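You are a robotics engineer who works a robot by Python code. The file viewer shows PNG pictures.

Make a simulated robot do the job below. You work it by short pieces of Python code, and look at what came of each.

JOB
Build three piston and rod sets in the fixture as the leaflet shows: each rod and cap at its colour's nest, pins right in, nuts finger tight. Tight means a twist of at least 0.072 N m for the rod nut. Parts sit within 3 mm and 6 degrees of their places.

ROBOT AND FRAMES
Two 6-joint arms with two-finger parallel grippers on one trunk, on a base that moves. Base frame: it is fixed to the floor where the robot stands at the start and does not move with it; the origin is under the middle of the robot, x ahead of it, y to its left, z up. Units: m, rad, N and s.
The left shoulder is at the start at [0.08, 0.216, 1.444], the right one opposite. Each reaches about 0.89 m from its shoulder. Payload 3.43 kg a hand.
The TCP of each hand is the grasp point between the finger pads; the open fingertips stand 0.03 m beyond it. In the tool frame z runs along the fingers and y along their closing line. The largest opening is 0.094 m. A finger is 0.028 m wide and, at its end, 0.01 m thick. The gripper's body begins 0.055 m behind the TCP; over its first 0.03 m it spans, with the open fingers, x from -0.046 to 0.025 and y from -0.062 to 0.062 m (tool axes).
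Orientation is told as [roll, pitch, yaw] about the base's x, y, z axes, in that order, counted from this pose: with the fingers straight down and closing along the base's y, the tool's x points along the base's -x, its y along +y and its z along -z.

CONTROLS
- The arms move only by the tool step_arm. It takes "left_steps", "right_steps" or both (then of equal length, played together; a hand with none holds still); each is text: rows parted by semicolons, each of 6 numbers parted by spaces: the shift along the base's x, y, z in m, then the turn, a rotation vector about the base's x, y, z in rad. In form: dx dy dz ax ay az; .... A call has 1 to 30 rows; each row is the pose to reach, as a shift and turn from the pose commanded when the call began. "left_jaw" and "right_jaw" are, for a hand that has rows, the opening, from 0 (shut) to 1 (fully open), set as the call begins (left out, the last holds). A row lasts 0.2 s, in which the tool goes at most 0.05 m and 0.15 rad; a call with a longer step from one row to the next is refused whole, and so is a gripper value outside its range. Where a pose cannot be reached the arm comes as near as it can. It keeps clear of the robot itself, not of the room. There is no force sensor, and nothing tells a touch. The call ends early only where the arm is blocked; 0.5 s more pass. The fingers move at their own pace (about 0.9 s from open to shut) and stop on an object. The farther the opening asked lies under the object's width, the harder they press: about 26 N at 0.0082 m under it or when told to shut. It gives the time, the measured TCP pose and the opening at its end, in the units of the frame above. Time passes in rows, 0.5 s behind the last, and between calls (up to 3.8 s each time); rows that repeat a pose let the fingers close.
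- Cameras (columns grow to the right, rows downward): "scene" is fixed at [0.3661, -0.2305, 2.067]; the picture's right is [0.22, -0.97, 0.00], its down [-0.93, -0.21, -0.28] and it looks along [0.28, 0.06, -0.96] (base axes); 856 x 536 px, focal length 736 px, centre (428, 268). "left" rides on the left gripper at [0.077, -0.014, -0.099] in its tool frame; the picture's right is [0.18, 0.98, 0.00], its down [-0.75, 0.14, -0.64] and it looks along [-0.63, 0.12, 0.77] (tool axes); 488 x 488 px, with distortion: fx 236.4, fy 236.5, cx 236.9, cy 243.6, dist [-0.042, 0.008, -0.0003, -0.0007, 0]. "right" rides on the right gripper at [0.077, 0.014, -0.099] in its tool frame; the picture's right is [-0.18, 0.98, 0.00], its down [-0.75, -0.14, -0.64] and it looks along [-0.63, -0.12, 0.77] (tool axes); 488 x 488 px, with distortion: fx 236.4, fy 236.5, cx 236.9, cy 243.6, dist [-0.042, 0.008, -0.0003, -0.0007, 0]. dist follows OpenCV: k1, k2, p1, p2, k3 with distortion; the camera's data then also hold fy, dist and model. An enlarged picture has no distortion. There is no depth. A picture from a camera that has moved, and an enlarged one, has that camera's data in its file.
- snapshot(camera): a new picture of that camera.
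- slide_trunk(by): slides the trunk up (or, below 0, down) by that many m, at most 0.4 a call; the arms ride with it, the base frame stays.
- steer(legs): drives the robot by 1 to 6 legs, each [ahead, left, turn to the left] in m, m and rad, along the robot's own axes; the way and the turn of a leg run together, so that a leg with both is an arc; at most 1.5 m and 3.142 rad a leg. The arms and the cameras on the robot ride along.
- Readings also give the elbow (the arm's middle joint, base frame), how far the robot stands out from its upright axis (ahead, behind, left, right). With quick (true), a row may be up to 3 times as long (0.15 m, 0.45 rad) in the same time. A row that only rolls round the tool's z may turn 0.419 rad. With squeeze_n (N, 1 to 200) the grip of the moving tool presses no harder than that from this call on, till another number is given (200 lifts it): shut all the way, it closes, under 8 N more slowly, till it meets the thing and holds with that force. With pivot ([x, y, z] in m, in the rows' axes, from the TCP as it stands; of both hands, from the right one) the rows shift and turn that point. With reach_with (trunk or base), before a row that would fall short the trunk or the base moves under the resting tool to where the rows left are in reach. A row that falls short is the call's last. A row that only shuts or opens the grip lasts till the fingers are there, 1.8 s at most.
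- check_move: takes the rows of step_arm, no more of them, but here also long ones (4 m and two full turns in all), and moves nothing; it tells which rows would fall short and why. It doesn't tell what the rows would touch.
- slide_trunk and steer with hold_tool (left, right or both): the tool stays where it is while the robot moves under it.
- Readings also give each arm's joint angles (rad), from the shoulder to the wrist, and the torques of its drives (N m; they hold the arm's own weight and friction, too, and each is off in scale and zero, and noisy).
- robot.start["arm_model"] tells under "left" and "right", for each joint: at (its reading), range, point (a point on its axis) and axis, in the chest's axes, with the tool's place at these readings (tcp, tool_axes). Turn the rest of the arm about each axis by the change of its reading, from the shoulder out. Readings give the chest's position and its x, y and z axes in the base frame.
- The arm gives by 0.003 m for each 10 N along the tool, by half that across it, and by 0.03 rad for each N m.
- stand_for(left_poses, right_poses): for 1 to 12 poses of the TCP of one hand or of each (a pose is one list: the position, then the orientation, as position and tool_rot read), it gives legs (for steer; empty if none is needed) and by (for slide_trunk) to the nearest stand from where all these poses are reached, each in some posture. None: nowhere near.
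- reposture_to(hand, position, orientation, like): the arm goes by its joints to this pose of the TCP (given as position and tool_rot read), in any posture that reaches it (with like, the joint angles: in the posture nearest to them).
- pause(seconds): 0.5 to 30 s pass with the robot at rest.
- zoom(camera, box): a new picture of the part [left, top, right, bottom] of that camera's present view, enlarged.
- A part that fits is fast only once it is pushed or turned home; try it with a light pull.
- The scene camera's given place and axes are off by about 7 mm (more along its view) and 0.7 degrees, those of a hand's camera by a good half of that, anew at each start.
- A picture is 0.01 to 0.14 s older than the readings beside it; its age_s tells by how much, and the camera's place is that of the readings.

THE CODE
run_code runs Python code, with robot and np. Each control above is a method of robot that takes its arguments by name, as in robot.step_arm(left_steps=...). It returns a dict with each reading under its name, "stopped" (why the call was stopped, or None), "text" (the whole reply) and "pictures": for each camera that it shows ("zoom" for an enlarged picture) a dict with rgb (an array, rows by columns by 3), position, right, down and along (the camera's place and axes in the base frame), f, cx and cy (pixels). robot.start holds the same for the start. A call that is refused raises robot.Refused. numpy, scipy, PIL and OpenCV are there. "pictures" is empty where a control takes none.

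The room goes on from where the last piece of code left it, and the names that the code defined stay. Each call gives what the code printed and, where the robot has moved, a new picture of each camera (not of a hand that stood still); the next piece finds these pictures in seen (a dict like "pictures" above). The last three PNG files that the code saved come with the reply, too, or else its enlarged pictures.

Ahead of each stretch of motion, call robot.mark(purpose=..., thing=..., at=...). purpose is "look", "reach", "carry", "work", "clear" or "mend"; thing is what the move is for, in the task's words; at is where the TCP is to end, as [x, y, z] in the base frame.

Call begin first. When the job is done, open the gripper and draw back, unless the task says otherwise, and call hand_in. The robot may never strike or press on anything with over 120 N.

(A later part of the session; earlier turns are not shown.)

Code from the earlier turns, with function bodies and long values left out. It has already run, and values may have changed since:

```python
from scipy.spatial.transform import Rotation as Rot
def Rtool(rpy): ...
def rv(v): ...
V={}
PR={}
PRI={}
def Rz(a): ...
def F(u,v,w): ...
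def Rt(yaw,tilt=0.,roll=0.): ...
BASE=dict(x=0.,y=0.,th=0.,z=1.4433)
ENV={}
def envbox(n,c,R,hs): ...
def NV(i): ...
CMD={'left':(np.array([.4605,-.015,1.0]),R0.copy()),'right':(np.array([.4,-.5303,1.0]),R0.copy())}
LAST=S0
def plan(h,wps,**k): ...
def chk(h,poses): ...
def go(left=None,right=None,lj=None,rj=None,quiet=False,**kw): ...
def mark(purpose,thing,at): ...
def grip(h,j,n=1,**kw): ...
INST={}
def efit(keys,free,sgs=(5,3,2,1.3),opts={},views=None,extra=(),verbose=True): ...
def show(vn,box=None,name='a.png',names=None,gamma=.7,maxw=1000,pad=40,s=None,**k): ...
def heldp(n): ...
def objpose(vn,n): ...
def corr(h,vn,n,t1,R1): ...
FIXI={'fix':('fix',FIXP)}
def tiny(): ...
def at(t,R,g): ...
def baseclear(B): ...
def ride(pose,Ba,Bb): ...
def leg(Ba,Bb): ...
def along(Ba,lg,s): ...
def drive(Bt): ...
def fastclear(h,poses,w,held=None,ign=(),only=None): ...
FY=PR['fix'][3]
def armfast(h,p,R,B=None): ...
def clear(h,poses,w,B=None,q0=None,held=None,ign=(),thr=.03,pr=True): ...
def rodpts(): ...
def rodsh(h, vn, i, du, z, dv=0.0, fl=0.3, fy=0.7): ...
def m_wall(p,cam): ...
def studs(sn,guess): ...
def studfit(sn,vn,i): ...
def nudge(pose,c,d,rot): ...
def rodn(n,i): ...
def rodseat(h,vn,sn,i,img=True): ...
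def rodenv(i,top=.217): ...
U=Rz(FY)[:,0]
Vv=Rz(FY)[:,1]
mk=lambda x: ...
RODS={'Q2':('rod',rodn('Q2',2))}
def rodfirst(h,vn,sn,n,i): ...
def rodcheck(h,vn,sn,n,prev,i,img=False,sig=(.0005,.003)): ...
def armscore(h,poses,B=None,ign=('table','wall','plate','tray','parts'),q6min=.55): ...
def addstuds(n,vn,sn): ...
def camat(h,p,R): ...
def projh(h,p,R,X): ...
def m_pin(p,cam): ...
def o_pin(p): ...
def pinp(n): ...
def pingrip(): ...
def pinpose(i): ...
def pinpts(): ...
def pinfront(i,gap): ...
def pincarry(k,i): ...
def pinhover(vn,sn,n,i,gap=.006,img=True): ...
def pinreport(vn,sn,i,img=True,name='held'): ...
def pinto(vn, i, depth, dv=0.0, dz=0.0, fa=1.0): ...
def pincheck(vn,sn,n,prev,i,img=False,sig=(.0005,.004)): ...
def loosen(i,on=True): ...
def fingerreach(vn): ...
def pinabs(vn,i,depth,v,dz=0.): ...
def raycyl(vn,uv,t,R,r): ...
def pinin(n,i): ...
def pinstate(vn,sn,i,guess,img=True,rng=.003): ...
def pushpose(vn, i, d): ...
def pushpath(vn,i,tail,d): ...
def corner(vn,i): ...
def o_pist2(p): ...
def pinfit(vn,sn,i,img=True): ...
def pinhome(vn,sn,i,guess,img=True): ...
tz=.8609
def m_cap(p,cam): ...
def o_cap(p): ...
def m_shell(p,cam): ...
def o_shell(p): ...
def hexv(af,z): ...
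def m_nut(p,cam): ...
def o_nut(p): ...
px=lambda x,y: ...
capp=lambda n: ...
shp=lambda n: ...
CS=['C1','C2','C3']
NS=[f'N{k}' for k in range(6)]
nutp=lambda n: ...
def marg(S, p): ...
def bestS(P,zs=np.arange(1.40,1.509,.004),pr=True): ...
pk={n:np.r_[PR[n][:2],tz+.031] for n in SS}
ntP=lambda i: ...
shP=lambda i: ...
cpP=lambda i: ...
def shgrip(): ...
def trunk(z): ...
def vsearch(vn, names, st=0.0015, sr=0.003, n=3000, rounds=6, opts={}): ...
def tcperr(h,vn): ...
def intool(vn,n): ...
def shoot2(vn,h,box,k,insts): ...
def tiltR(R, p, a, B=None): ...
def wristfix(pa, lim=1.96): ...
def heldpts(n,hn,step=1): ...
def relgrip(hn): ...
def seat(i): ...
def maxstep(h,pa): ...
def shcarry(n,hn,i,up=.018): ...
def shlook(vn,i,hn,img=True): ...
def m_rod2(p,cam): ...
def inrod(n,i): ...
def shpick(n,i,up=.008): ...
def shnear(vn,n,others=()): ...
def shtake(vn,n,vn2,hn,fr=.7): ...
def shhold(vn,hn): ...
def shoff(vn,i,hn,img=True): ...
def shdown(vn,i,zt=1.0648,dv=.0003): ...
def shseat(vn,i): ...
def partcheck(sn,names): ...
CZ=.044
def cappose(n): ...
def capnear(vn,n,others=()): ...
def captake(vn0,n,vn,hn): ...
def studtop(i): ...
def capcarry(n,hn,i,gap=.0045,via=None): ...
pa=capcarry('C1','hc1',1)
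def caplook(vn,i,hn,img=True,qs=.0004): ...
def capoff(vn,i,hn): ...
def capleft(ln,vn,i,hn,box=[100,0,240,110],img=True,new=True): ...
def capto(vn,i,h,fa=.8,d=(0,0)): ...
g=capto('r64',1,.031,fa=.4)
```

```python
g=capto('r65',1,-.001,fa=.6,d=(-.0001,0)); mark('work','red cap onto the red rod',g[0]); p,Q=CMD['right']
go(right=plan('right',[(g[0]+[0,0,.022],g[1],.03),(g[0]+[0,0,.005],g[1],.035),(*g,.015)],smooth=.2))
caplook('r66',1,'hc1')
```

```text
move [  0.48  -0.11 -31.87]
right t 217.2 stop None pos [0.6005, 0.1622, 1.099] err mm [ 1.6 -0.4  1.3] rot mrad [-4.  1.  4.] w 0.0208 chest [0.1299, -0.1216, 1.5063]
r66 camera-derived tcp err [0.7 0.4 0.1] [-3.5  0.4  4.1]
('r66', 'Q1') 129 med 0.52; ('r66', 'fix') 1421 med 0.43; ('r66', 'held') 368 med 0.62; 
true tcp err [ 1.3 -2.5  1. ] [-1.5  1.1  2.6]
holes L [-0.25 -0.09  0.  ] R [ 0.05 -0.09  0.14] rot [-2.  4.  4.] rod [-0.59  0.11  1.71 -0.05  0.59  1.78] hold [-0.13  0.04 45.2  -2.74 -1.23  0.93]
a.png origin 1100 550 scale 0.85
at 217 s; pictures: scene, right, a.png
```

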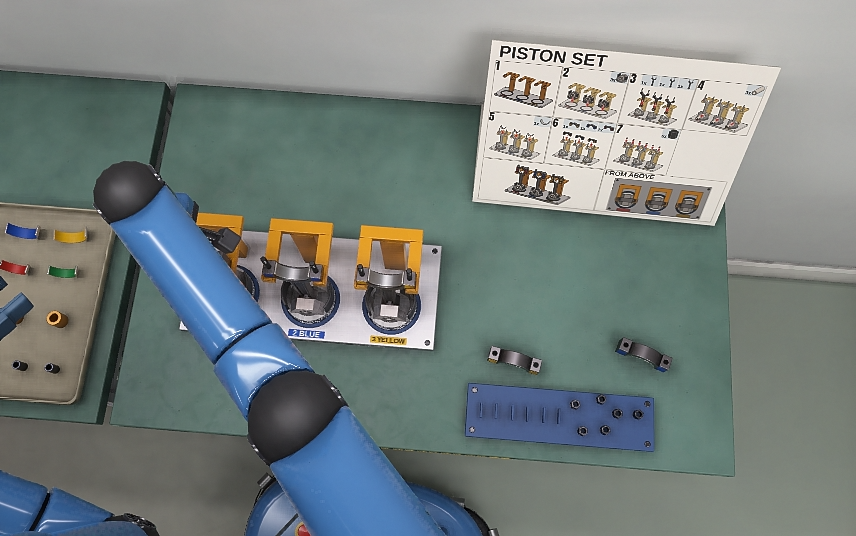

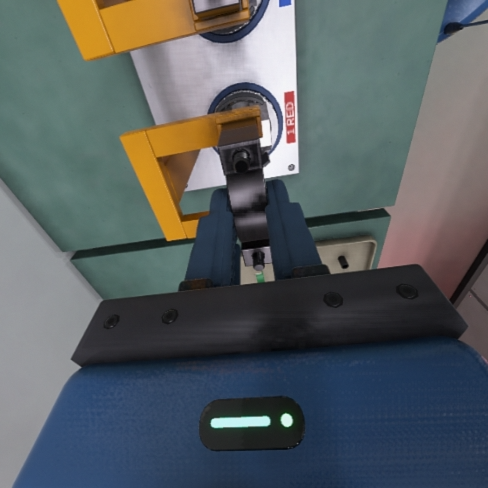

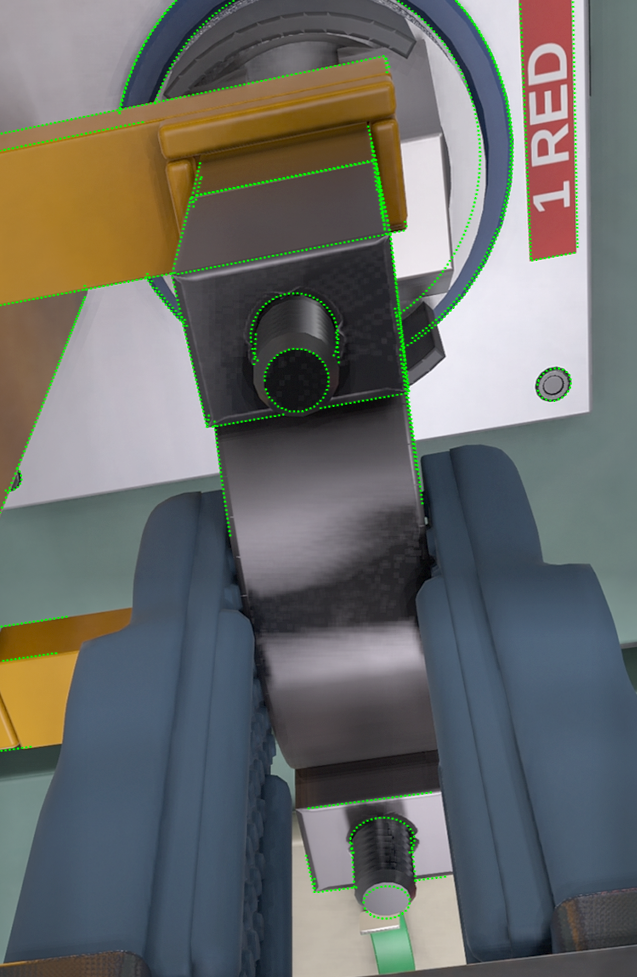

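```python
mark('clear','red cap',CMD['right'][0]); grip('right',.37)
def capenv(i): envbox(f'K{i}',F(0,NV(i),.1785+.0163),Rz(FY),[.0104,.0418,.0163])
capenv(1)
pk.update({n:np.r_[PR[n][:2],tz+CZ] for n in CS}); pk.update({n:np.r_[PR[n][:2],.869+.0045+.03] for n in NS})
cpP=lambda i:[F(0,NV(i),.1785+.045),F(0,NV(i),.1785+.045+.0387+.0035)]
ntP=lambda i:[F(0,NV(i)+s*.034,.1785+.0276+.0345+d) for s in(1,-1) for d in(0,.0111+.0035)]
zs=np.array([1.506])
print('B'); SB_=bestS([pk[n] for n in ['C2','C3','N4','N5']]+cpP(2)+cpP(3)+ntP(3),zs)
print('D'); SD_=bestS([pk[n] for n in ['N0','N1','N2','N3']]+ntP(1)+ntP(2),zs)
for nm,B,P in[('B',SB_,[('C2',pk['C2']),('cap2',cpP(2)[1]),('cap3',cpP(3)[1]),('N5',pk['N5'])]+[('n3',x) for x in ntP(3)]),('D',SD_,[(n,pk[n]) for n in NS[:4]]+[('n1',x) for x in ntP(1)]+[('n2',x) for x in ntP(2)])]:
    print(nm,[(n,round(float(armfast('right',p,Rt(0,0),B)['q6']),2),round(float(armfast('right',p,Rt(0,0),B)['reach']),3)) for n,p in P])
print(LAST['chest position'],LAST['robot x, y, heading']); tiny()
```

```text
right t 218.2 stop None pos [0.5999, 0.1623, 1.0968] err mm [ 1.  -0.3 -0.9] rot mrad [-6.  0.  4.] w 0.0349 chest [0.1294, -0.1217, 1.5062]
B
m 0.064 uvz -0.548 -0.334 1.506 base 0.045 -0.165 baseclear 0.156
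D
m 0.061 uvz -0.56 -0.154 1.506 base 0.008 0.011 baseclear 0.153
B [('C2', 1.25, 0.011), ('cap2', 1.72, 0.022), ('cap3', 1.94, 0.079), ('N5', 1.49, 0.081), ('n3', 1.84, 0.06), ('n3', 1.88, 0.064), ('n3', 1.91, 0.082), ('n3', 1.94, 0.086)]
D [('N0', 1.38, 0.037), ('N1', 1.44, 0.056), ('N2', 1.24, 0.01), ('N3', 1.38, 0.036), ('n1', 1.61, 0.012), ('n1', 1.66, 0.016), ('n1', 1.77, 0.042), ('n1', 1.81, 0.046), ('n2', 1.85, 0.065), ('n2', 1.89, 0.069), ('n2', 1.9, 0.082), ('n2', 1.94, 0.086)]
[0.1294, -0.1217, 1.5062] [0.1319, -0.1222, -0.004]
at 218 s; pictures: scene, right, t.png
```

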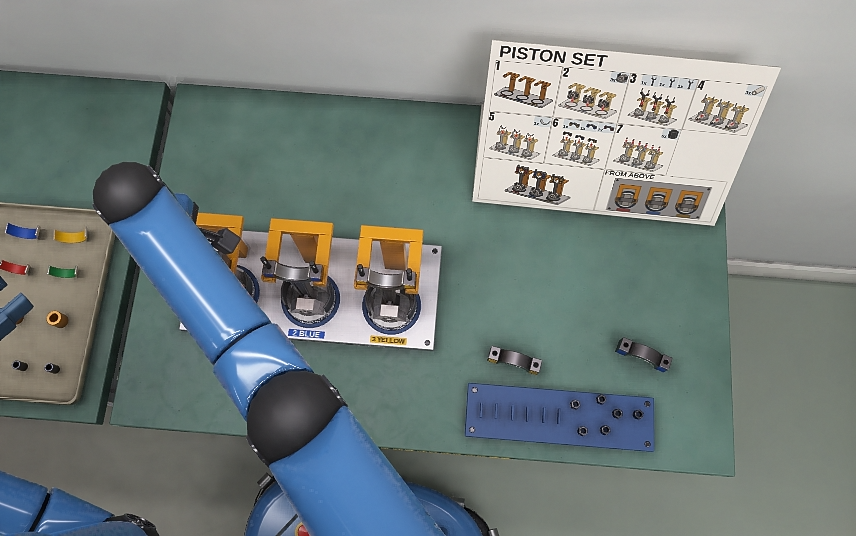

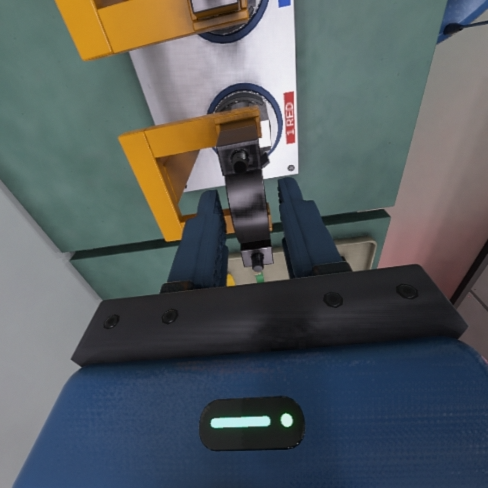

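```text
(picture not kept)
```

```python
print('B'); B1_=bestS([pk[n] for n in ['C3','N4','N5','N2']]+cpP(2)+cpP(3)+ntP(3),zs)
print('D'); D1_=bestS([pk[n] for n in ['N0','N1','N3']]+ntP(1)+ntP(2),zs)
print('B+2'); B2_=bestS([pk[n] for n in ['C3','N4','N5','N2','N3','N0']]+cpP(2)+cpP(3)+ntP(3)+ntP(2),zs)
print('D1'); D2_=bestS([pk[n] for n in ['N1']]+ntP(1),zs)
for nm,B,P in[('B2',B2_,[('cap2',cpP(2)[1]),('cap3',cpP(3)[1])]+[(n,pk[n]) for n in NS]+[('n3',x) for x in ntP(3)]+[('n2',x) for x in ntP(2)])]:
    print(nm,[(n,round(float(armfast('right',p,Rt(0,0),B)['q6']),2),round(float(armfast('right',p,Rt(0,0),B)['reach']),3)) for n,p in P])
BASE.update(x=.1295,y=-.1217,z=1.506)
pg,Rg=cappose('C2'); p0,Q=CMD['right']
wp=[(p0+[0,0,.027],Q,.08),(p0+[0,0,.028]-.055*U,Q,.15),(p0+[0,0,.012]-.075*U-.06*Vv,Q,.22),(F(-.075,-.24,.165),Q,.22),(pg+[-.005,.02,.07],Rg,.22),(pg+[0,0,.028],Rg,.15),(pg,Rg,.07)]
pa,env=wristfix(plan('right',wp,smooth=.4)); print(env.round(2),maxstep('right',pa)); clear('right',pa,.0345,thr=.02); chk('right',pa); tiny()
```

```text
B
m 0.103 uvz -0.584 -0.25 1.506 base -0.003 -0.087 baseclear 0.177
D
m 0.083 uvz -0.572 -0.126 1.506 base -0.008 0.037 baseclear 0.165
B+2
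m 0.091 uvz -0.584 -0.234 1.506 base -0.005 -0.071 baseclear 0.177
D1
m 0.159 uvz -0.568 -0.106 1.506 base -0.007 0.058 baseclear 0.161
B2 [('cap2', 1.78, 0.035), ('cap3', 1.91, 0.07), ('N0', 1.42, 0.051), ('N1', 1.48, 0.074), ('N2', 1.35, 0.029), ('N3', 1.44, 0.058), ('N4', 1.36, 0.032), ('N5', 1.29, 0.017), ('n3', 1.83, 0.057), ('n3', 1.86, 0.061), ('n3', 1.86, 0.068), ('n3', 1.9, 0.072), ('n2', 1.63, 0.015), ('n2', 1.68, 0.019), ('n2', 1.76, 0.039), ('n2', 1.8, 0.043)]
[0.   0.   0.01 0.02 0.04 0.06 0.09 0.1  0.1  0.1  0.09 0.08 0.06 0.04 0.03 0.01 0.01 0.   0.   0.   0.   0.   0.   0.   0.  ] (np.float64(0.043), 0.052)
right ik err 0.0 q end [ 0.4   0.37  1.09  0.   -1.46 -1.77] max dq 0.2 lim margin [0.91 1.22 0.66 2.86 0.05 1.23]
   finger-K1 5@1, finger-C2 7@22, finger-Q1t1 13@2, finger-table 14@24, finger-Q1t-1 19@3
every row is in reach
at 218 s; pictures: scene, t.png
```

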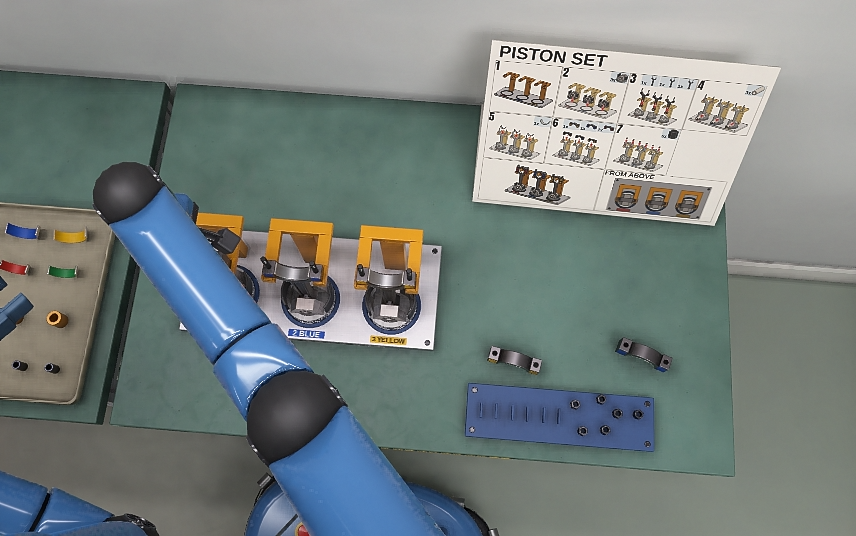

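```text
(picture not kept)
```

```python
wp[0]=(p0+[0,0,.031],Q,.08); wp[1]=(p0+[0,0,.031]-.055*U,Q,.15)
pa,env=wristfix(plan('right',wp,smooth=.4)); clear('right',pa,.0345,thr=.012)
mark('reach','blue cap',pg); go(right=pa,rj=.37)
capnear('r67','C2',('N5',))
```

```text
right ik err 0.0 q end [ 0.4   0.37  1.09  0.   -1.46 -1.77] max dq 0.2 lim margin [0.91 1.22 0.66 2.86 0.05 1.23]
   finger-K1 5@1, finger-C2 7@22
right t 223.4 stop None pos [0.6505, -0.5234, 0.9048] err mm [ 0.8 -0.8 -0.1] rot mrad [-3.  5.  4.] w 0.0349 chest [0.1296, -0.1236, 1.5051]
r67 camera-derived tcp err [-0.4 -0.8 -1.7] [-3.6  2.9  6. ]
('r67', 'C2') 541 med 0.7; ('r67', 'N5') 170 med 0.68; 
true tcp err [-1.1  0.3  1. ] [-2.1  1.6  4. ]
2.0107855666475727 [ 0.0174 -1.1663 45.0191]
a.png origin 600 200 scale 0.75
at 223 s; pictures: scene, right, a.png
```

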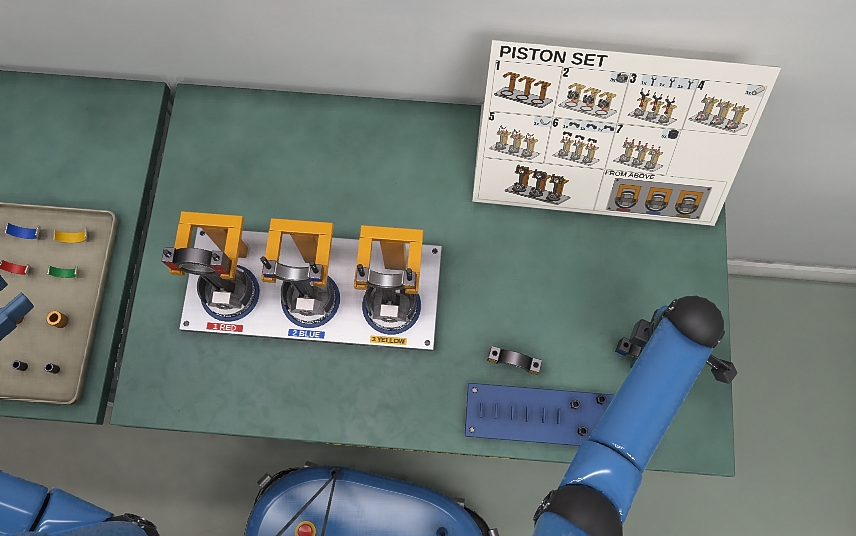

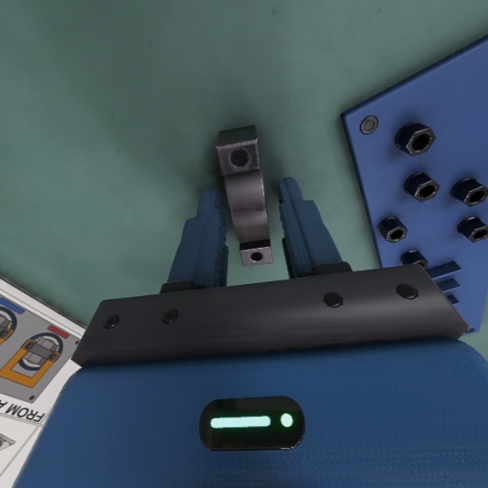

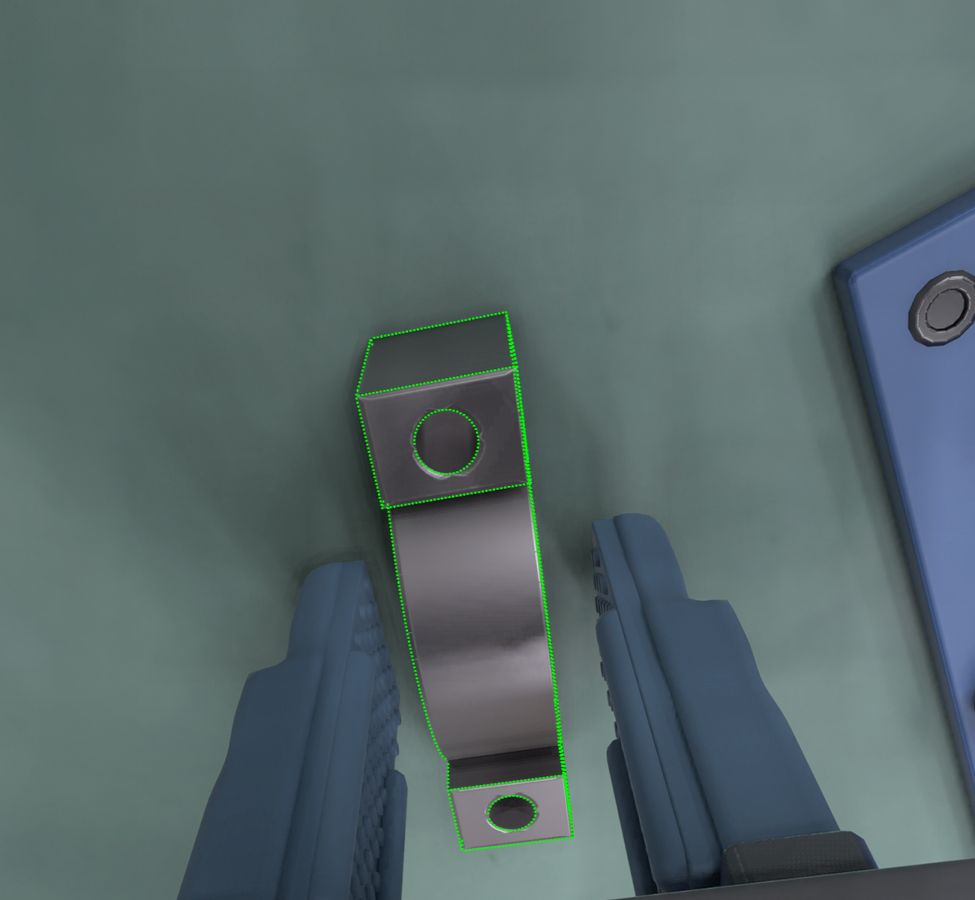

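```python
captake('r67','C2','r68','hc2'); ENV.pop('C2')
BASE.update(x=.1296,y=-.1236,z=1.5055); SB_=dict(x=-.004,y=-.072,th=0,z=BASE['z'])
p0,Q=CMD['right']; Rl=Rt(FY+np.pi/2,0); mid=np.array([.70,-.36,1.03])
pa=plan('right',[(p0+[0,0,.05],Q,.12),(mid,Rl,.2)],smooth=.45); clear('right',pa,.0207,held=heldpts('cap','hc2'),thr=.04); chk('right',pa)
B0=dict(BASE); lg=leg(B0,SB_); print(lg)
for s in np.linspace(0,1,4):
    Bs=along(B0,lg,s); ps=ride(pa[-1],B0,Bs); print(ps[0].round(3),round(fastclear('right',[ps],.021,held=heldpts('cap','hc2')),3),round(armscore('right',[ps],Bs)[0],3),round(baseclear(Bs),3))
```

```text
right t 224.2 stop None pos [0.6505, -0.524, 0.9051] err mm [ 0.8 -1.4  0.2] rot mrad [-5.  3.  4.] w 0.0207 chest [0.1298, -0.1235, 1.5051]
r68 camera-derived tcp err [ 0.1 -0.8 -2. ] [-4.   2.6  5.7]
('r68', 'held') 420 med 0.71; 
hold [ 0.2854 -0.0936 44.7356  0.5316  0.1734 -0.5133] [0.07   0.0653 0.1033 2.2939 1.438  1.0644]
a.png origin 1200 700 scale 0.9
right ik err 0.0 q end [ 0.04  0.4   1.44  0.   -1.84 -1.76] max dq 0.08 lim margin [1.47 1.49 1.08 2.86 0.17 1.23]
   held-table 5@0, finger-table 20@0
every row is in reach
[-0.1336, 0.05160000000000001, 0.0]
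[ 0.7  -0.36  1.03] 0.123 0.209 0.091
[ 0.655 -0.343  1.03 ] 0.099 0.202 0.107
[ 0.611 -0.326  1.03 ] 0.092 0.196 0.135
[ 0.566 -0.308  1.03 ] 0.092 0.194 0.177
at 224 s; pictures: scene, right, a.png
```

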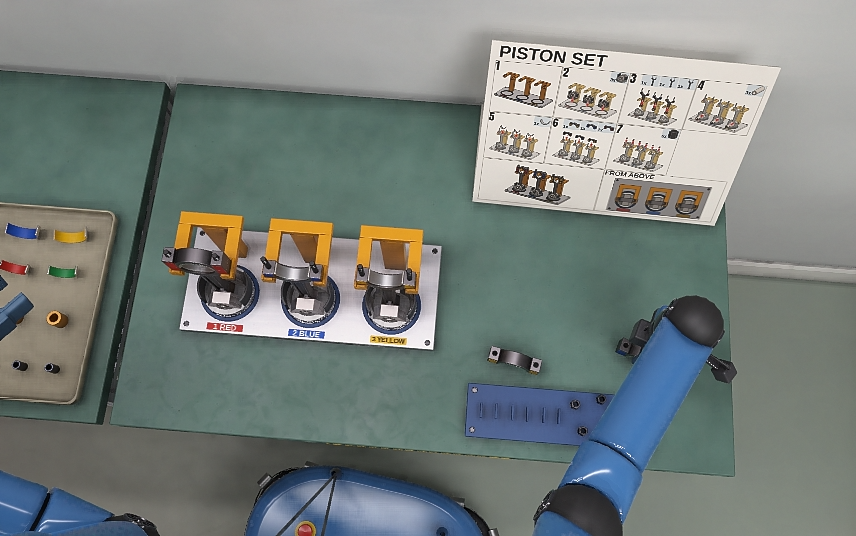

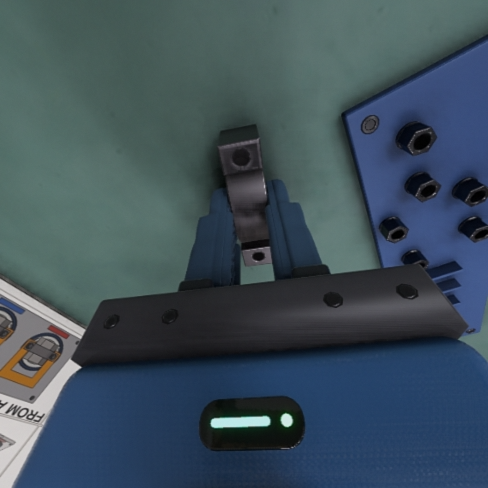

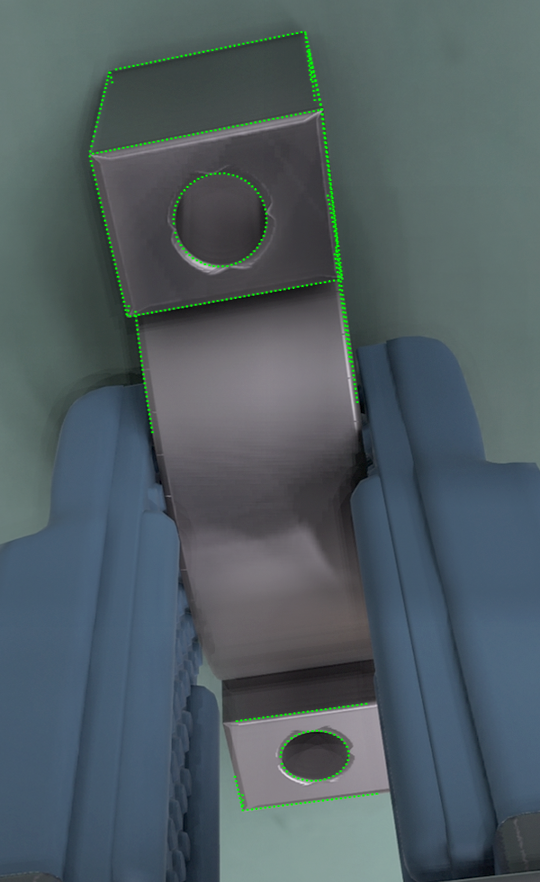

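```python
mark('carry','blue cap to the blue rod',F(0,0,.266)); go(right=pa)
drive(SB_); print(LAST['chest axes'])
```

```text
right t 226.4 stop None pos [0.7013, -0.3623, 1.0299] err mm [ 1.3 -2.3 -0.1] rot mrad [-4.  2.  3.] w 0.0207 chest [0.1298, -0.1236, 1.5051]
None {'x': -0.0007, 'y': -0.0683, 'th': -0.0, 'z': 1.5055} [-0.003, -0.0706, 1.5062] 228.4
left t 228.4 stop None pos [0.3212, 0.3608, 1.2318] err mm [-1.9 -4.4  1. ] rot mrad [ 1. -0.  2.] w 0.0338 chest [-0.003, -0.0706, 1.5062]
right t 228.4 stop None pos [0.5678, -0.3095, 1.0307] err mm [-1.9 -4.8  0.7] rot mrad [-4.  0.  3.] w 0.0207 chest [-0.003, -0.0706, 1.5062]
[[1.0, -0.0013, 0.001], [0.0013, 1.0, -0.0005], [-0.001, 0.0005, 1.0]]
at 228 s; pictures: scene, right, left
```

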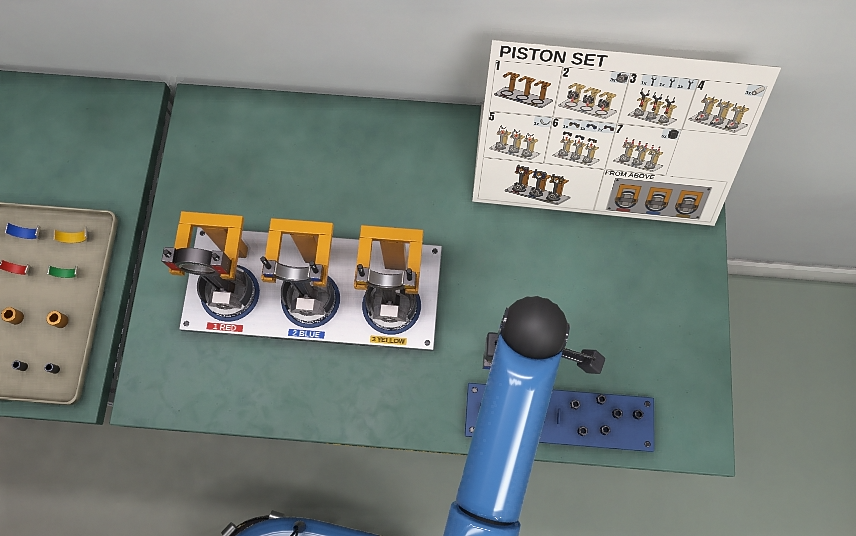

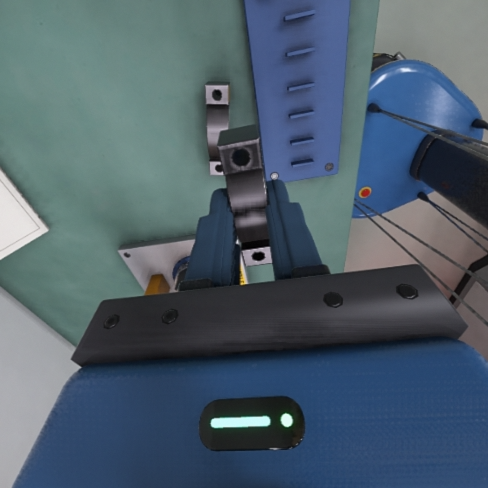

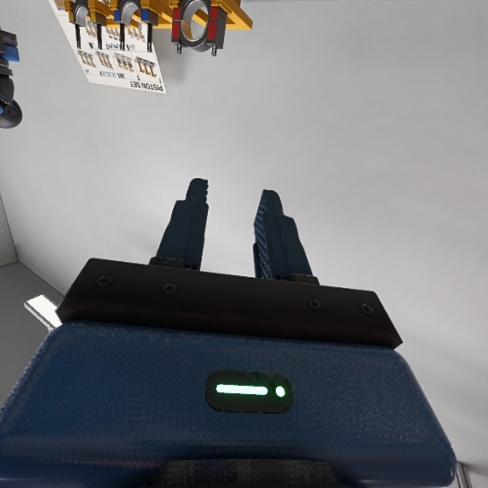

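```python
BASE.update(x=-.003,y=-.0706,th=0,z=1.5062)
CMD['right']=(CMD['right'][0]+[-.002,-.0043,.0007],CMD['right'][1]); CMD['left']=(np.array(LAST['left_position']),Rtool(LAST['left_tool_rot']))
def capgo(hn,i,wp0,gap=.0045):
    t,Rs=seat(i); ph,Rl=at(t+[0,0,studtop(i)+gap],Rs,relgrip(hn))
    wp=[(p,Rl if R is None else R,v) for p,R,v in wp0]+[(ph-.045*U-.045*Vv+[0,0,.007],Rl,.22),(ph+[0,0,.009],Rl,.12),(ph,Rl,.04)]
    pa,env=wristfix(plan('right',wp,smooth=.45)); print(env.round(2),maxstep('right',pa),'q6max',round(max(armfast('right',*x)['q6'] for x in pa),3)); clear('right',pa,.0207,held=heldpts('cap',hn),thr=.025); chk('right',pa); return pa
pa=capgo('hc2',2,[(F(-.06,-.2,.235),None,.22)])
mark('carry','blue cap to the blue rod',pa[-1][0]); go(right=pa)
def onrod(i): return lambda p,v:(lambda t,R:(t+R@[0,0,p['rd'][0]],R))(*RODS[f'Q{i}'][1](p,v))
CAPS={'K1':('cap',onrod(1))}
def capleft(ln,vn,i,hn,box=[40,0,260,90],img=True,new=True):
    q=f'Q{i}'; I=dict(FIXI,**RODS,**CAPS,cap=('cap',lambda p,v:heldp(hn)(p,V[vn])))
    if new: shoot2(ln,'left',box,6,I)
    else: INST[ln]=I
    b=vsearch(ln,['cap',q,'K1','fix'],st=.0015,sr=.001); PRI['v_'+ln]=(np.zeros(6),np.array([.002]*3+[.003]*3))
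    efit([(vn,n) for n in(q,'fix','held')]+[(ln,n) for n in('cap',q,'K1')],['v_'+vn,'v_'+ln,q,hn],sgs=(2.5,1.8,1.3)); r=capoff(vn,i,hn)
    if img: show(ln,[350,0,1450,480],'b.png',s=1.2)
    return r
caplook('r69',2,'hc2',img=False); capleft('l31','r69',2,'hc2')
```

```text
[0.01 0.02 0.04 0.07 0.09 0.1  0.1  0.09 0.06 0.04 0.02 0.01 0.  ] (np.float64(0.045), 0.026) q6max 1.957
right ik err 0.0 q end [-0.52  0.91  0.88  0.   -1.79 -1.18] max dq 0.16 lim margin [1.34 1.25 0.85 2.86 0.05 1.26]
   held-Q2t1 8@12, held-Q2t-1 8@12
every row is in reach
right t 231.3 stop None pos [0.6209, 0.0254, 1.1422] err mm [ 1.2 -1.5  0.5] rot mrad [-1.  1. -2.] w 0.0207 chest [-0.0016, -0.0701, 1.5053]
r69 camera-derived tcp err [-0.3  0.1 -1.2] [-4.   1.  -0.9]
('r69', 'Q2') 99 med 0.66; ('r69', 'fix') 1329 med 0.41; ('r69', 'held') 410 med 0.56; 
true tcp err [ 1.6 -1.6 -0.6] [-2.1  1.  -2. ]
holes L [ 1.47 -2.   42.9 ] R [ 1.32 -2.   43.02] rot [-2.  2. -2.] rod [ -0.22  -0.59   1.98  -0.08  -0.23 -10.71] hold [ 0.37 -0.02 44.42 -0.39 -0.02 -0.26]
l31 camera-derived tcp err [ 4.6 -2.3 -0.1] [-0.5  1.7  0.5]
('r69', 'Q2') 97 med 0.68; ('r69', 'fix') 1329 med 0.41; ('r69', 'held') 406 med 0.58; ('l31', 'cap') 189 med 0.41; ('l31', 'Q2') 266 med 0.54; ('l31', 'K1') 366 med 0.44; 
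holes L [ 1.52 -2.07 43.32] R [ 1.35 -2.07 43.35] rot [-0.  1. -3.] rod [ -0.28  -0.54   1.74  -0.14  -0.21 -10.43] hold [ 0.39 -0.04 44.34  0.22 -1.19 -0.13]
b.png origin 350 0 scale 1.2
at 231 s; pictures: scene, right, t.png, b.png
```

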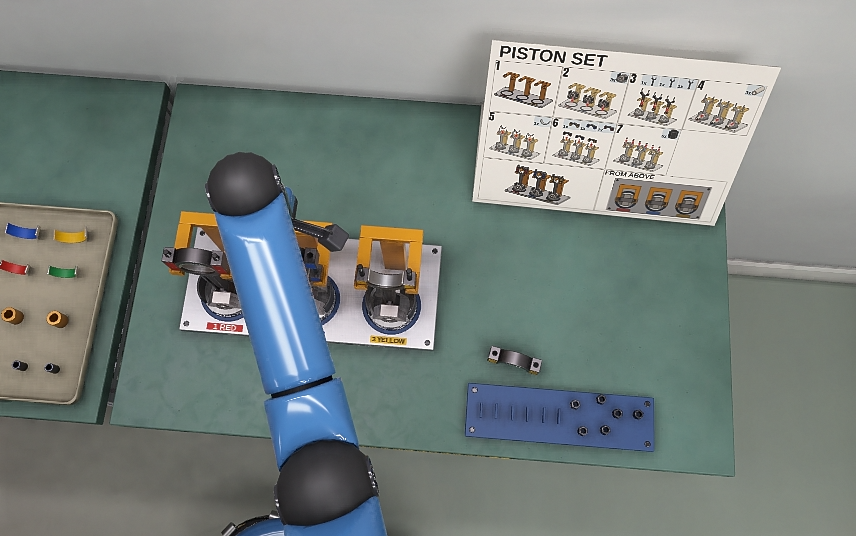

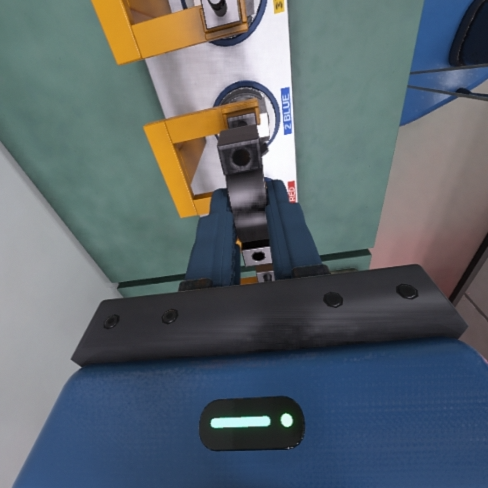

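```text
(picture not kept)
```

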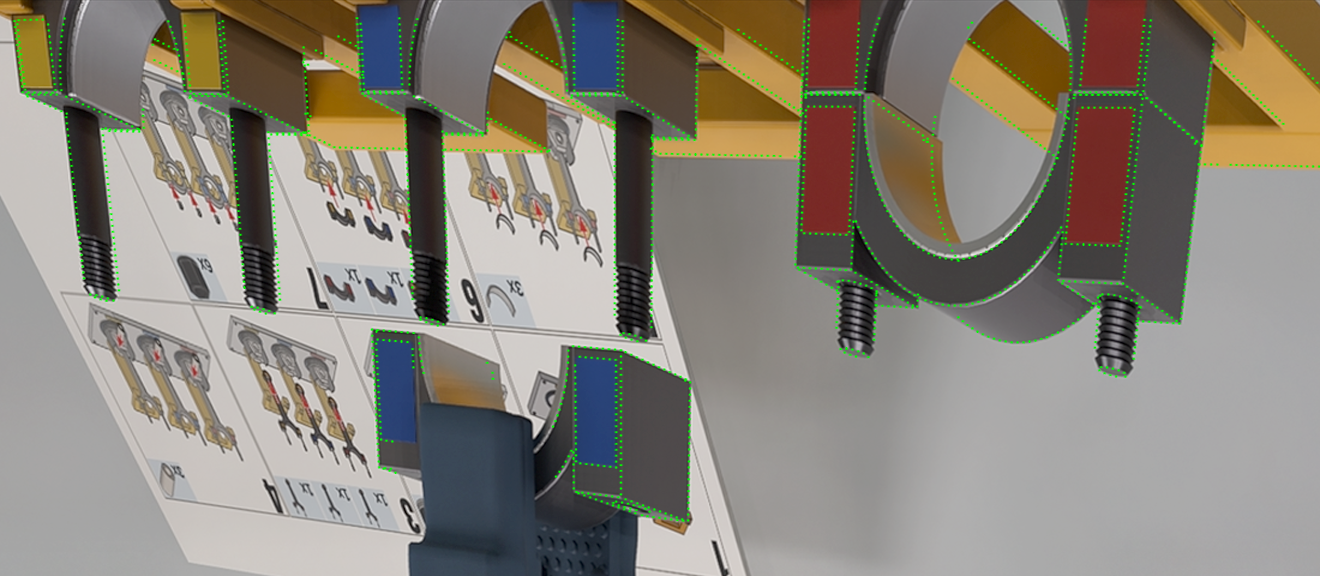

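```python
g=capto('r69',2,studtop(2)+.0015); mark('carry','blue cap to the blue rod',g[0]); go(right=plan('right',[(*g,.015)],smooth=.2))
caplook('r70',2,'hc2',img=False); h=capleft('l32','r70',2,'hc2',img=False)
```

```text
move [-1.49  2.05 -3.07]
right t 232.2 stop None pos [0.6197, 0.0294, 1.1379] err mm [ 1.8  0.7 -0.8] rot mrad [-1. -0. -2.] w 0.0207 chest [-0.0017, -0.07, 1.5053]
r70 camera-derived tcp err [ 0.2  1.7 -2. ] [-2.2  1.7 -1.7]
('r70', 'Q2') 103 med 0.88; ('r70', 'fix') 1336 med 0.42; ('r70', 'held') 402 med 0.55; 
true tcp err [ 1.6 -0.9 -1.3] [-2.1  1.4 -3.8]
holes L [ 0.19  0.67 39.37] R [ 0.02  0.67 39.46] rot [-1.  0. -3.] rod [-0.24 -0.55  1.77 -0.15 -0.21 -9.84] hold [ 0.41 -0.06 44.37  1.04  0.1  -0.5 ]
l32 camera-derived tcp err [ 4.6 -2.3 -0.1] [-0.4  1.6  0.5]
('r70', 'Q2') 99 med 0.94; ('r70', 'fix') 1340 med 0.43; ('r70', 'held') 407 med 0.56; ('l32', 'cap') 195 med 0.39; ('l32', 'Q2') 255 med 0.53; ('l32', 'K1') 366 med 0.44; 
holes L [ 0.2   0.65 39.56] R [ 0.05  0.65 39.58] rot [-0. -0. -2.] rod [ -0.29  -0.52   1.68  -0.19  -0.12 -10.41] hold [ 0.4  -0.07 44.35  1.2  -0.87 -0.34]
at 232 s; pictures: scene, right, t.png
```

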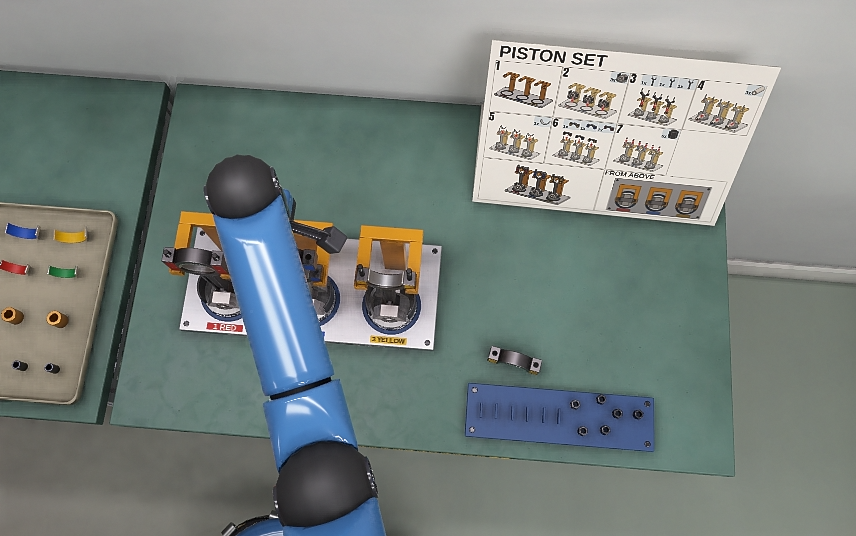

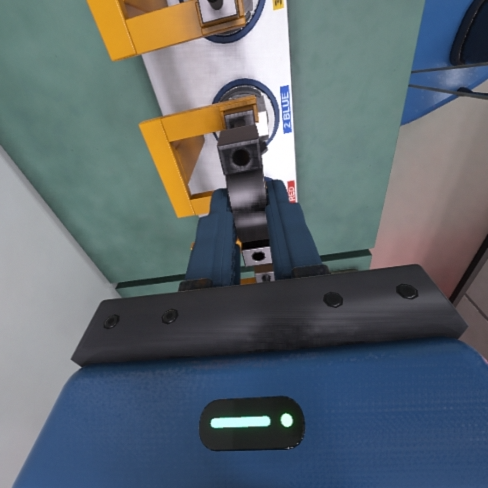

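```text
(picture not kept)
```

```python
g=capto('r70',2,.031,fa=.3,d=(.0001,.00025)); p,Q=CMD['right']; mark('work','blue cap onto the studs',g[0])
go(right=plan('right',[(np.r_[g[0][:2],p[2]-.0008],g[1],.006),(*g,.015)],smooth=.2))
h=caplook('r71',2,'hc2',img=False)
```

```text
move [-0.02 -0.4  -8.57]
right t 233.5 stop None pos [0.6203, 0.0269, 1.1277] err mm [ 2.3 -1.4 -2.4] rot mrad [-6.  3.  6.] w 0.0207 chest [-0.002, -0.07, 1.5053]
r71 camera-derived tcp err [ 2.   0.5 -2.1] [-3.2  2.4  6.4]
('r71', 'Q2') 101 med 0.54; ('r71', 'fix') 1317 med 0.43; ('r71', 'held') 403 med 0.54; 
true tcp err [ 2.1 -1.3 -1.9] [-2.7  2.8  3.9]
holes L [ 0.54 -0.69 30.23] R [ 1.01 -0.69 30.34] rot [-2.  1.  7.] rod [ -0.58  -0.01   1.72  -0.21  -0.19 -11.19] hold [ 0.39 -0.07 44.39  1.56  0.   -0.33]
at 234 s; pictures: scene, right, t.png
```

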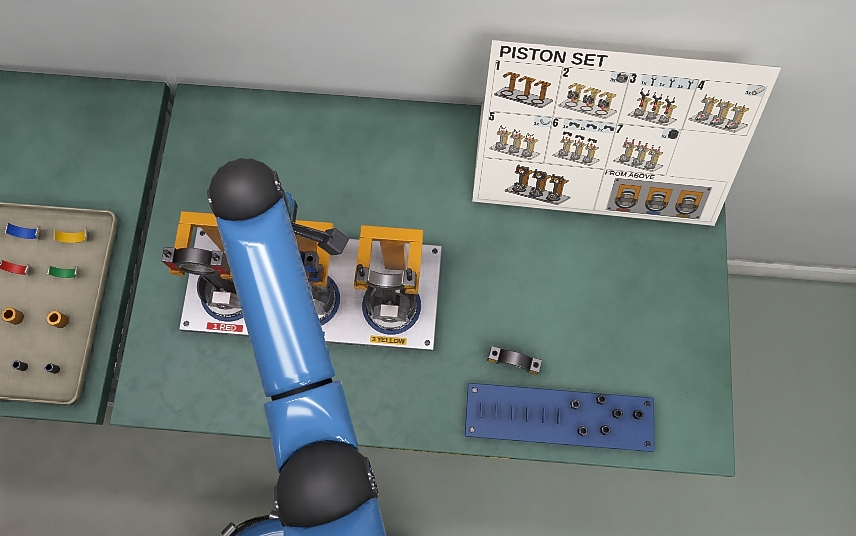

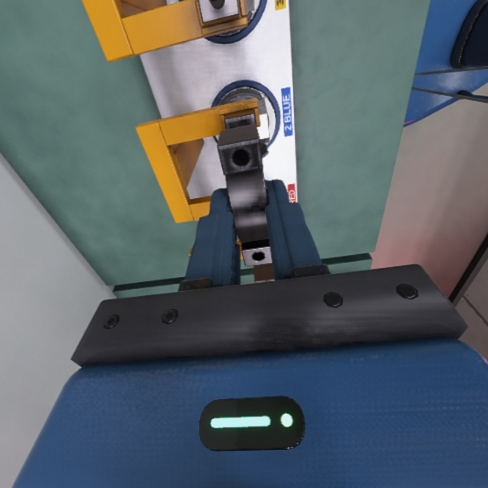

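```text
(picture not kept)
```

```python
PR['Q2'][:2]=[-.0002,-.0004]
g=capto('r71',2,-.001,fa=.4,d=(.0001,0)); mark('work','blue cap onto the blue rod',g[0])
go(right=plan('right',[(g[0]+[0,0,.022],g[1],.03),(g[0]+[0,0,.005],g[1],.035),(*g,.015)],smooth=.2))
h=caplook('r72',2,'hc2',img=False); h=capleft('l33','r72',2,'hc2')
```

```text
move [ -0.31   0.29 -31.29]
right t 235.2 stop None pos [0.6191, 0.0283, 1.0974] err mm [ 1.5 -0.3 -1.4] rot mrad [-5.  4.  1.] w 0.0207 chest [-0.0019, -0.0699, 1.5053]
r72 camera-derived tcp err [ 1.2 -0.  -1.5] [-3.7  4.5  1.7]
('r72', 'Q2') 122 med 0.48; ('r72', 'fix') 1411 med 0.45; ('r72', 'held') 364 med 0.61; 
true tcp err [ 2.1 -1.3 -0.6] [-4.2  4.5  0.1]
holes L [ 0.07 -0.14  0.39] R [-0.28 -0.14  0.51] rot [-2.  3. -5.] rod [-0.09 -0.39  1.62 -0.12  0.01 -5.63] hold [ 0.38 -0.03 44.37  0.54 -0.51 -0.35]
l33 camera-derived tcp err [ 4.4 -2.3 -0.1] [-0.5  1.5  0.5]
('r72', 'Q2') 121 med 0.49; ('r72', 'fix') 1411 med 0.43; ('r72', 'held') 363 med 0.57; ('l33', 'cap') 200 med 0.41; ('l33', 'Q2') 152 med 0.54; ('l33', 'K1') 365 med 0.47; 
holes L [ 0.12 -0.11  0.45] R [-0.25 -0.11  0.5 ] rot [-1.  3. -5.] rod [-0.13 -0.4   1.62 -0.14  0.2  -5.38] hold [ 0.36 -0.05 44.35  1.04 -1.4  -0.31]
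b.png origin 350 0 scale 1.2
at 235 s; pictures: scene, right, t.png, b.png
```

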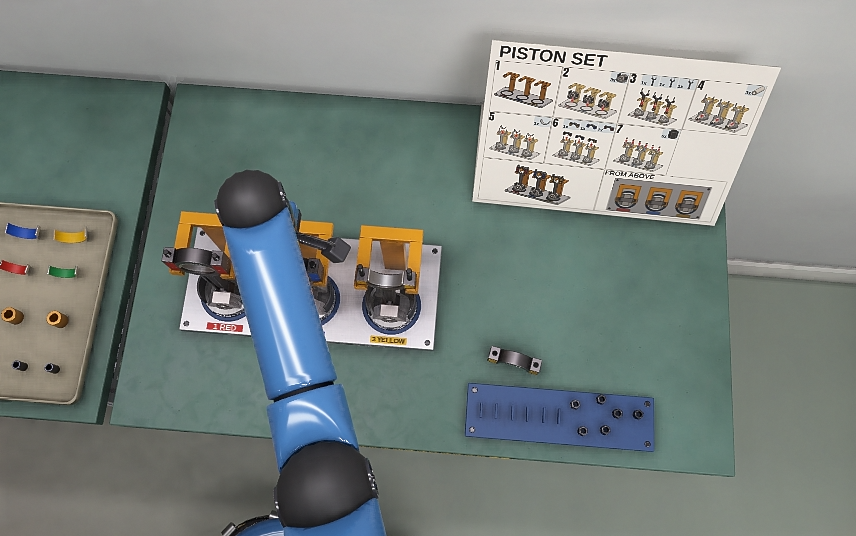

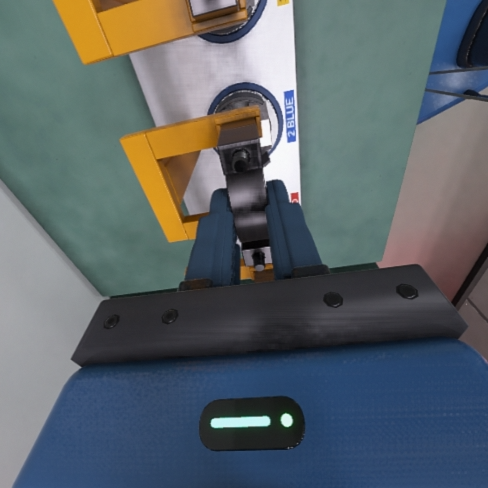

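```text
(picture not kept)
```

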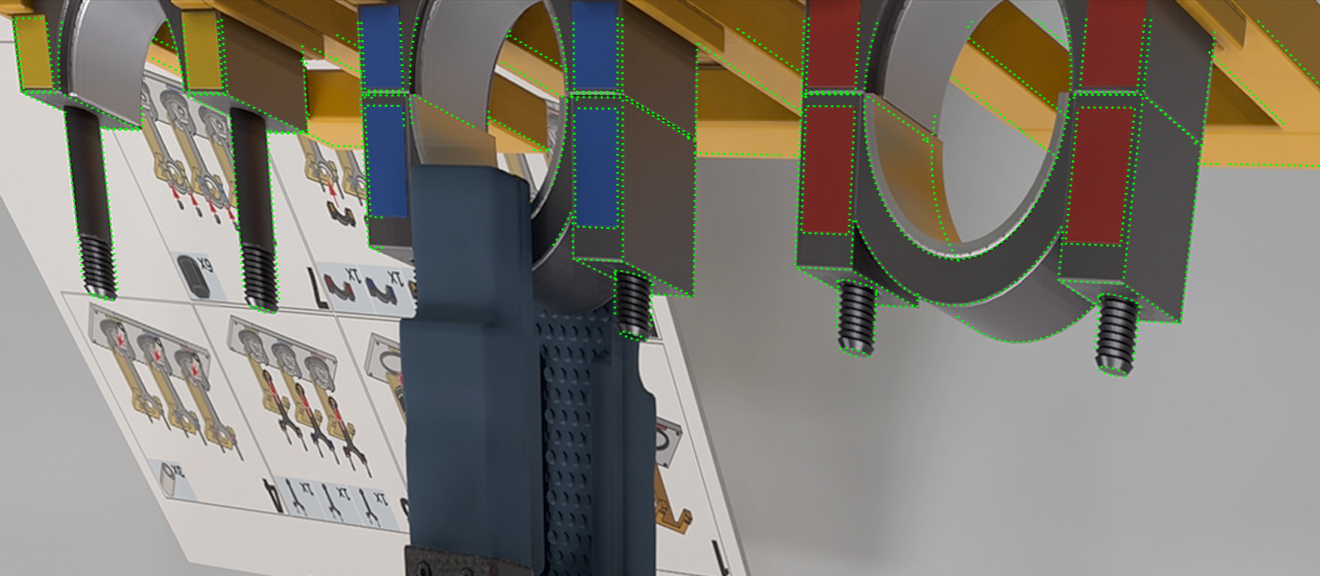

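```python
mark('clear','blue cap',CMD['right'][0]); grip('right',.37); capenv(2); CAPS['K2']=('cap',onrod(2))
pg,Rg=cappose('C3'); p0,Q=CMD['right']
wp=[(p0+[0,0,.031],Q,.08),(p0+[0,0,.031]-.05*U-.005*Vv,Q,.15),(p0+[0,0,.015]-.07*U-.06*Vv,Q,.22),(F(-.07,-.22,.18),Q,.22),(pg+[-.005,.015,.07],Rg,.22),(pg+[0,0,.028],Rg,.15),(pg,Rg,.07)]
pa,env=wristfix(plan('right',wp,smooth=.4)); print(env.round(2),maxstep('right',pa)); clear('right',pa,.0345,thr=.02); chk('right',pa)
ok=fastclear('right',pa[4:-5],.0345)>.012
if ok:
    pa=[(p+np.array([-.001,0,0])*min(1,k/8),R) for k,(p,R) in enumerate(pa)]
    mark('reach','yellow cap',pg); go(right=pa); CMD['right']=(pg,Rg); capnear('r73','C3',('N0',))
```

```text
right t 236.1 stop None pos [0.619, 0.0283, 1.0971] err mm [ 1.4 -0.3 -1.7] rot mrad [-5.  6.  1.] w 0.0347 chest [-0.0019, -0.07, 1.5054]
[0.   0.   0.01 0.01 0.02 0.02 0.02 0.02 0.01 0.01 0.   0.   0.   0.   0.   0.   0.   0.  ] (np.float64(0.043), 0.059)
right ik err 0.0 q end [ 0.07  0.53  0.82  0.   -1.36 -1.58] max dq 0.17 lim margin [1.33 1.27 0.76 2.86 0.05 1.42]
   finger-K2 5@0, finger-C3 7@15, finger-tray 14@17, finger-table 14@17, finger-Q2t-1 16@3, finger-Q2t1 16@2
every row is in reach
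right t 240.2 stop None pos [0.5952, -0.3197, 0.9036] err mm [ 1.8  0.4 -1.3] rot mrad [-5.  2.  4.] w 0.0347 chest [-0.001, -0.0714, 1.5058]
r73 camera-derived tcp err [ 0.7  1.6 -2.2] [-4.2  2.4  2.5]
('r73', 'C3') 501 med 0.49; 
true tcp err [ 0.4  1.2 -0.5] [-3.8  2.2  2.7]
1.8881457451982044 [ 1.0863  0.2027 43.505 ]
a.png origin 600 200 scale 0.75
at 240 s; pictures: scene, right, a.png
```

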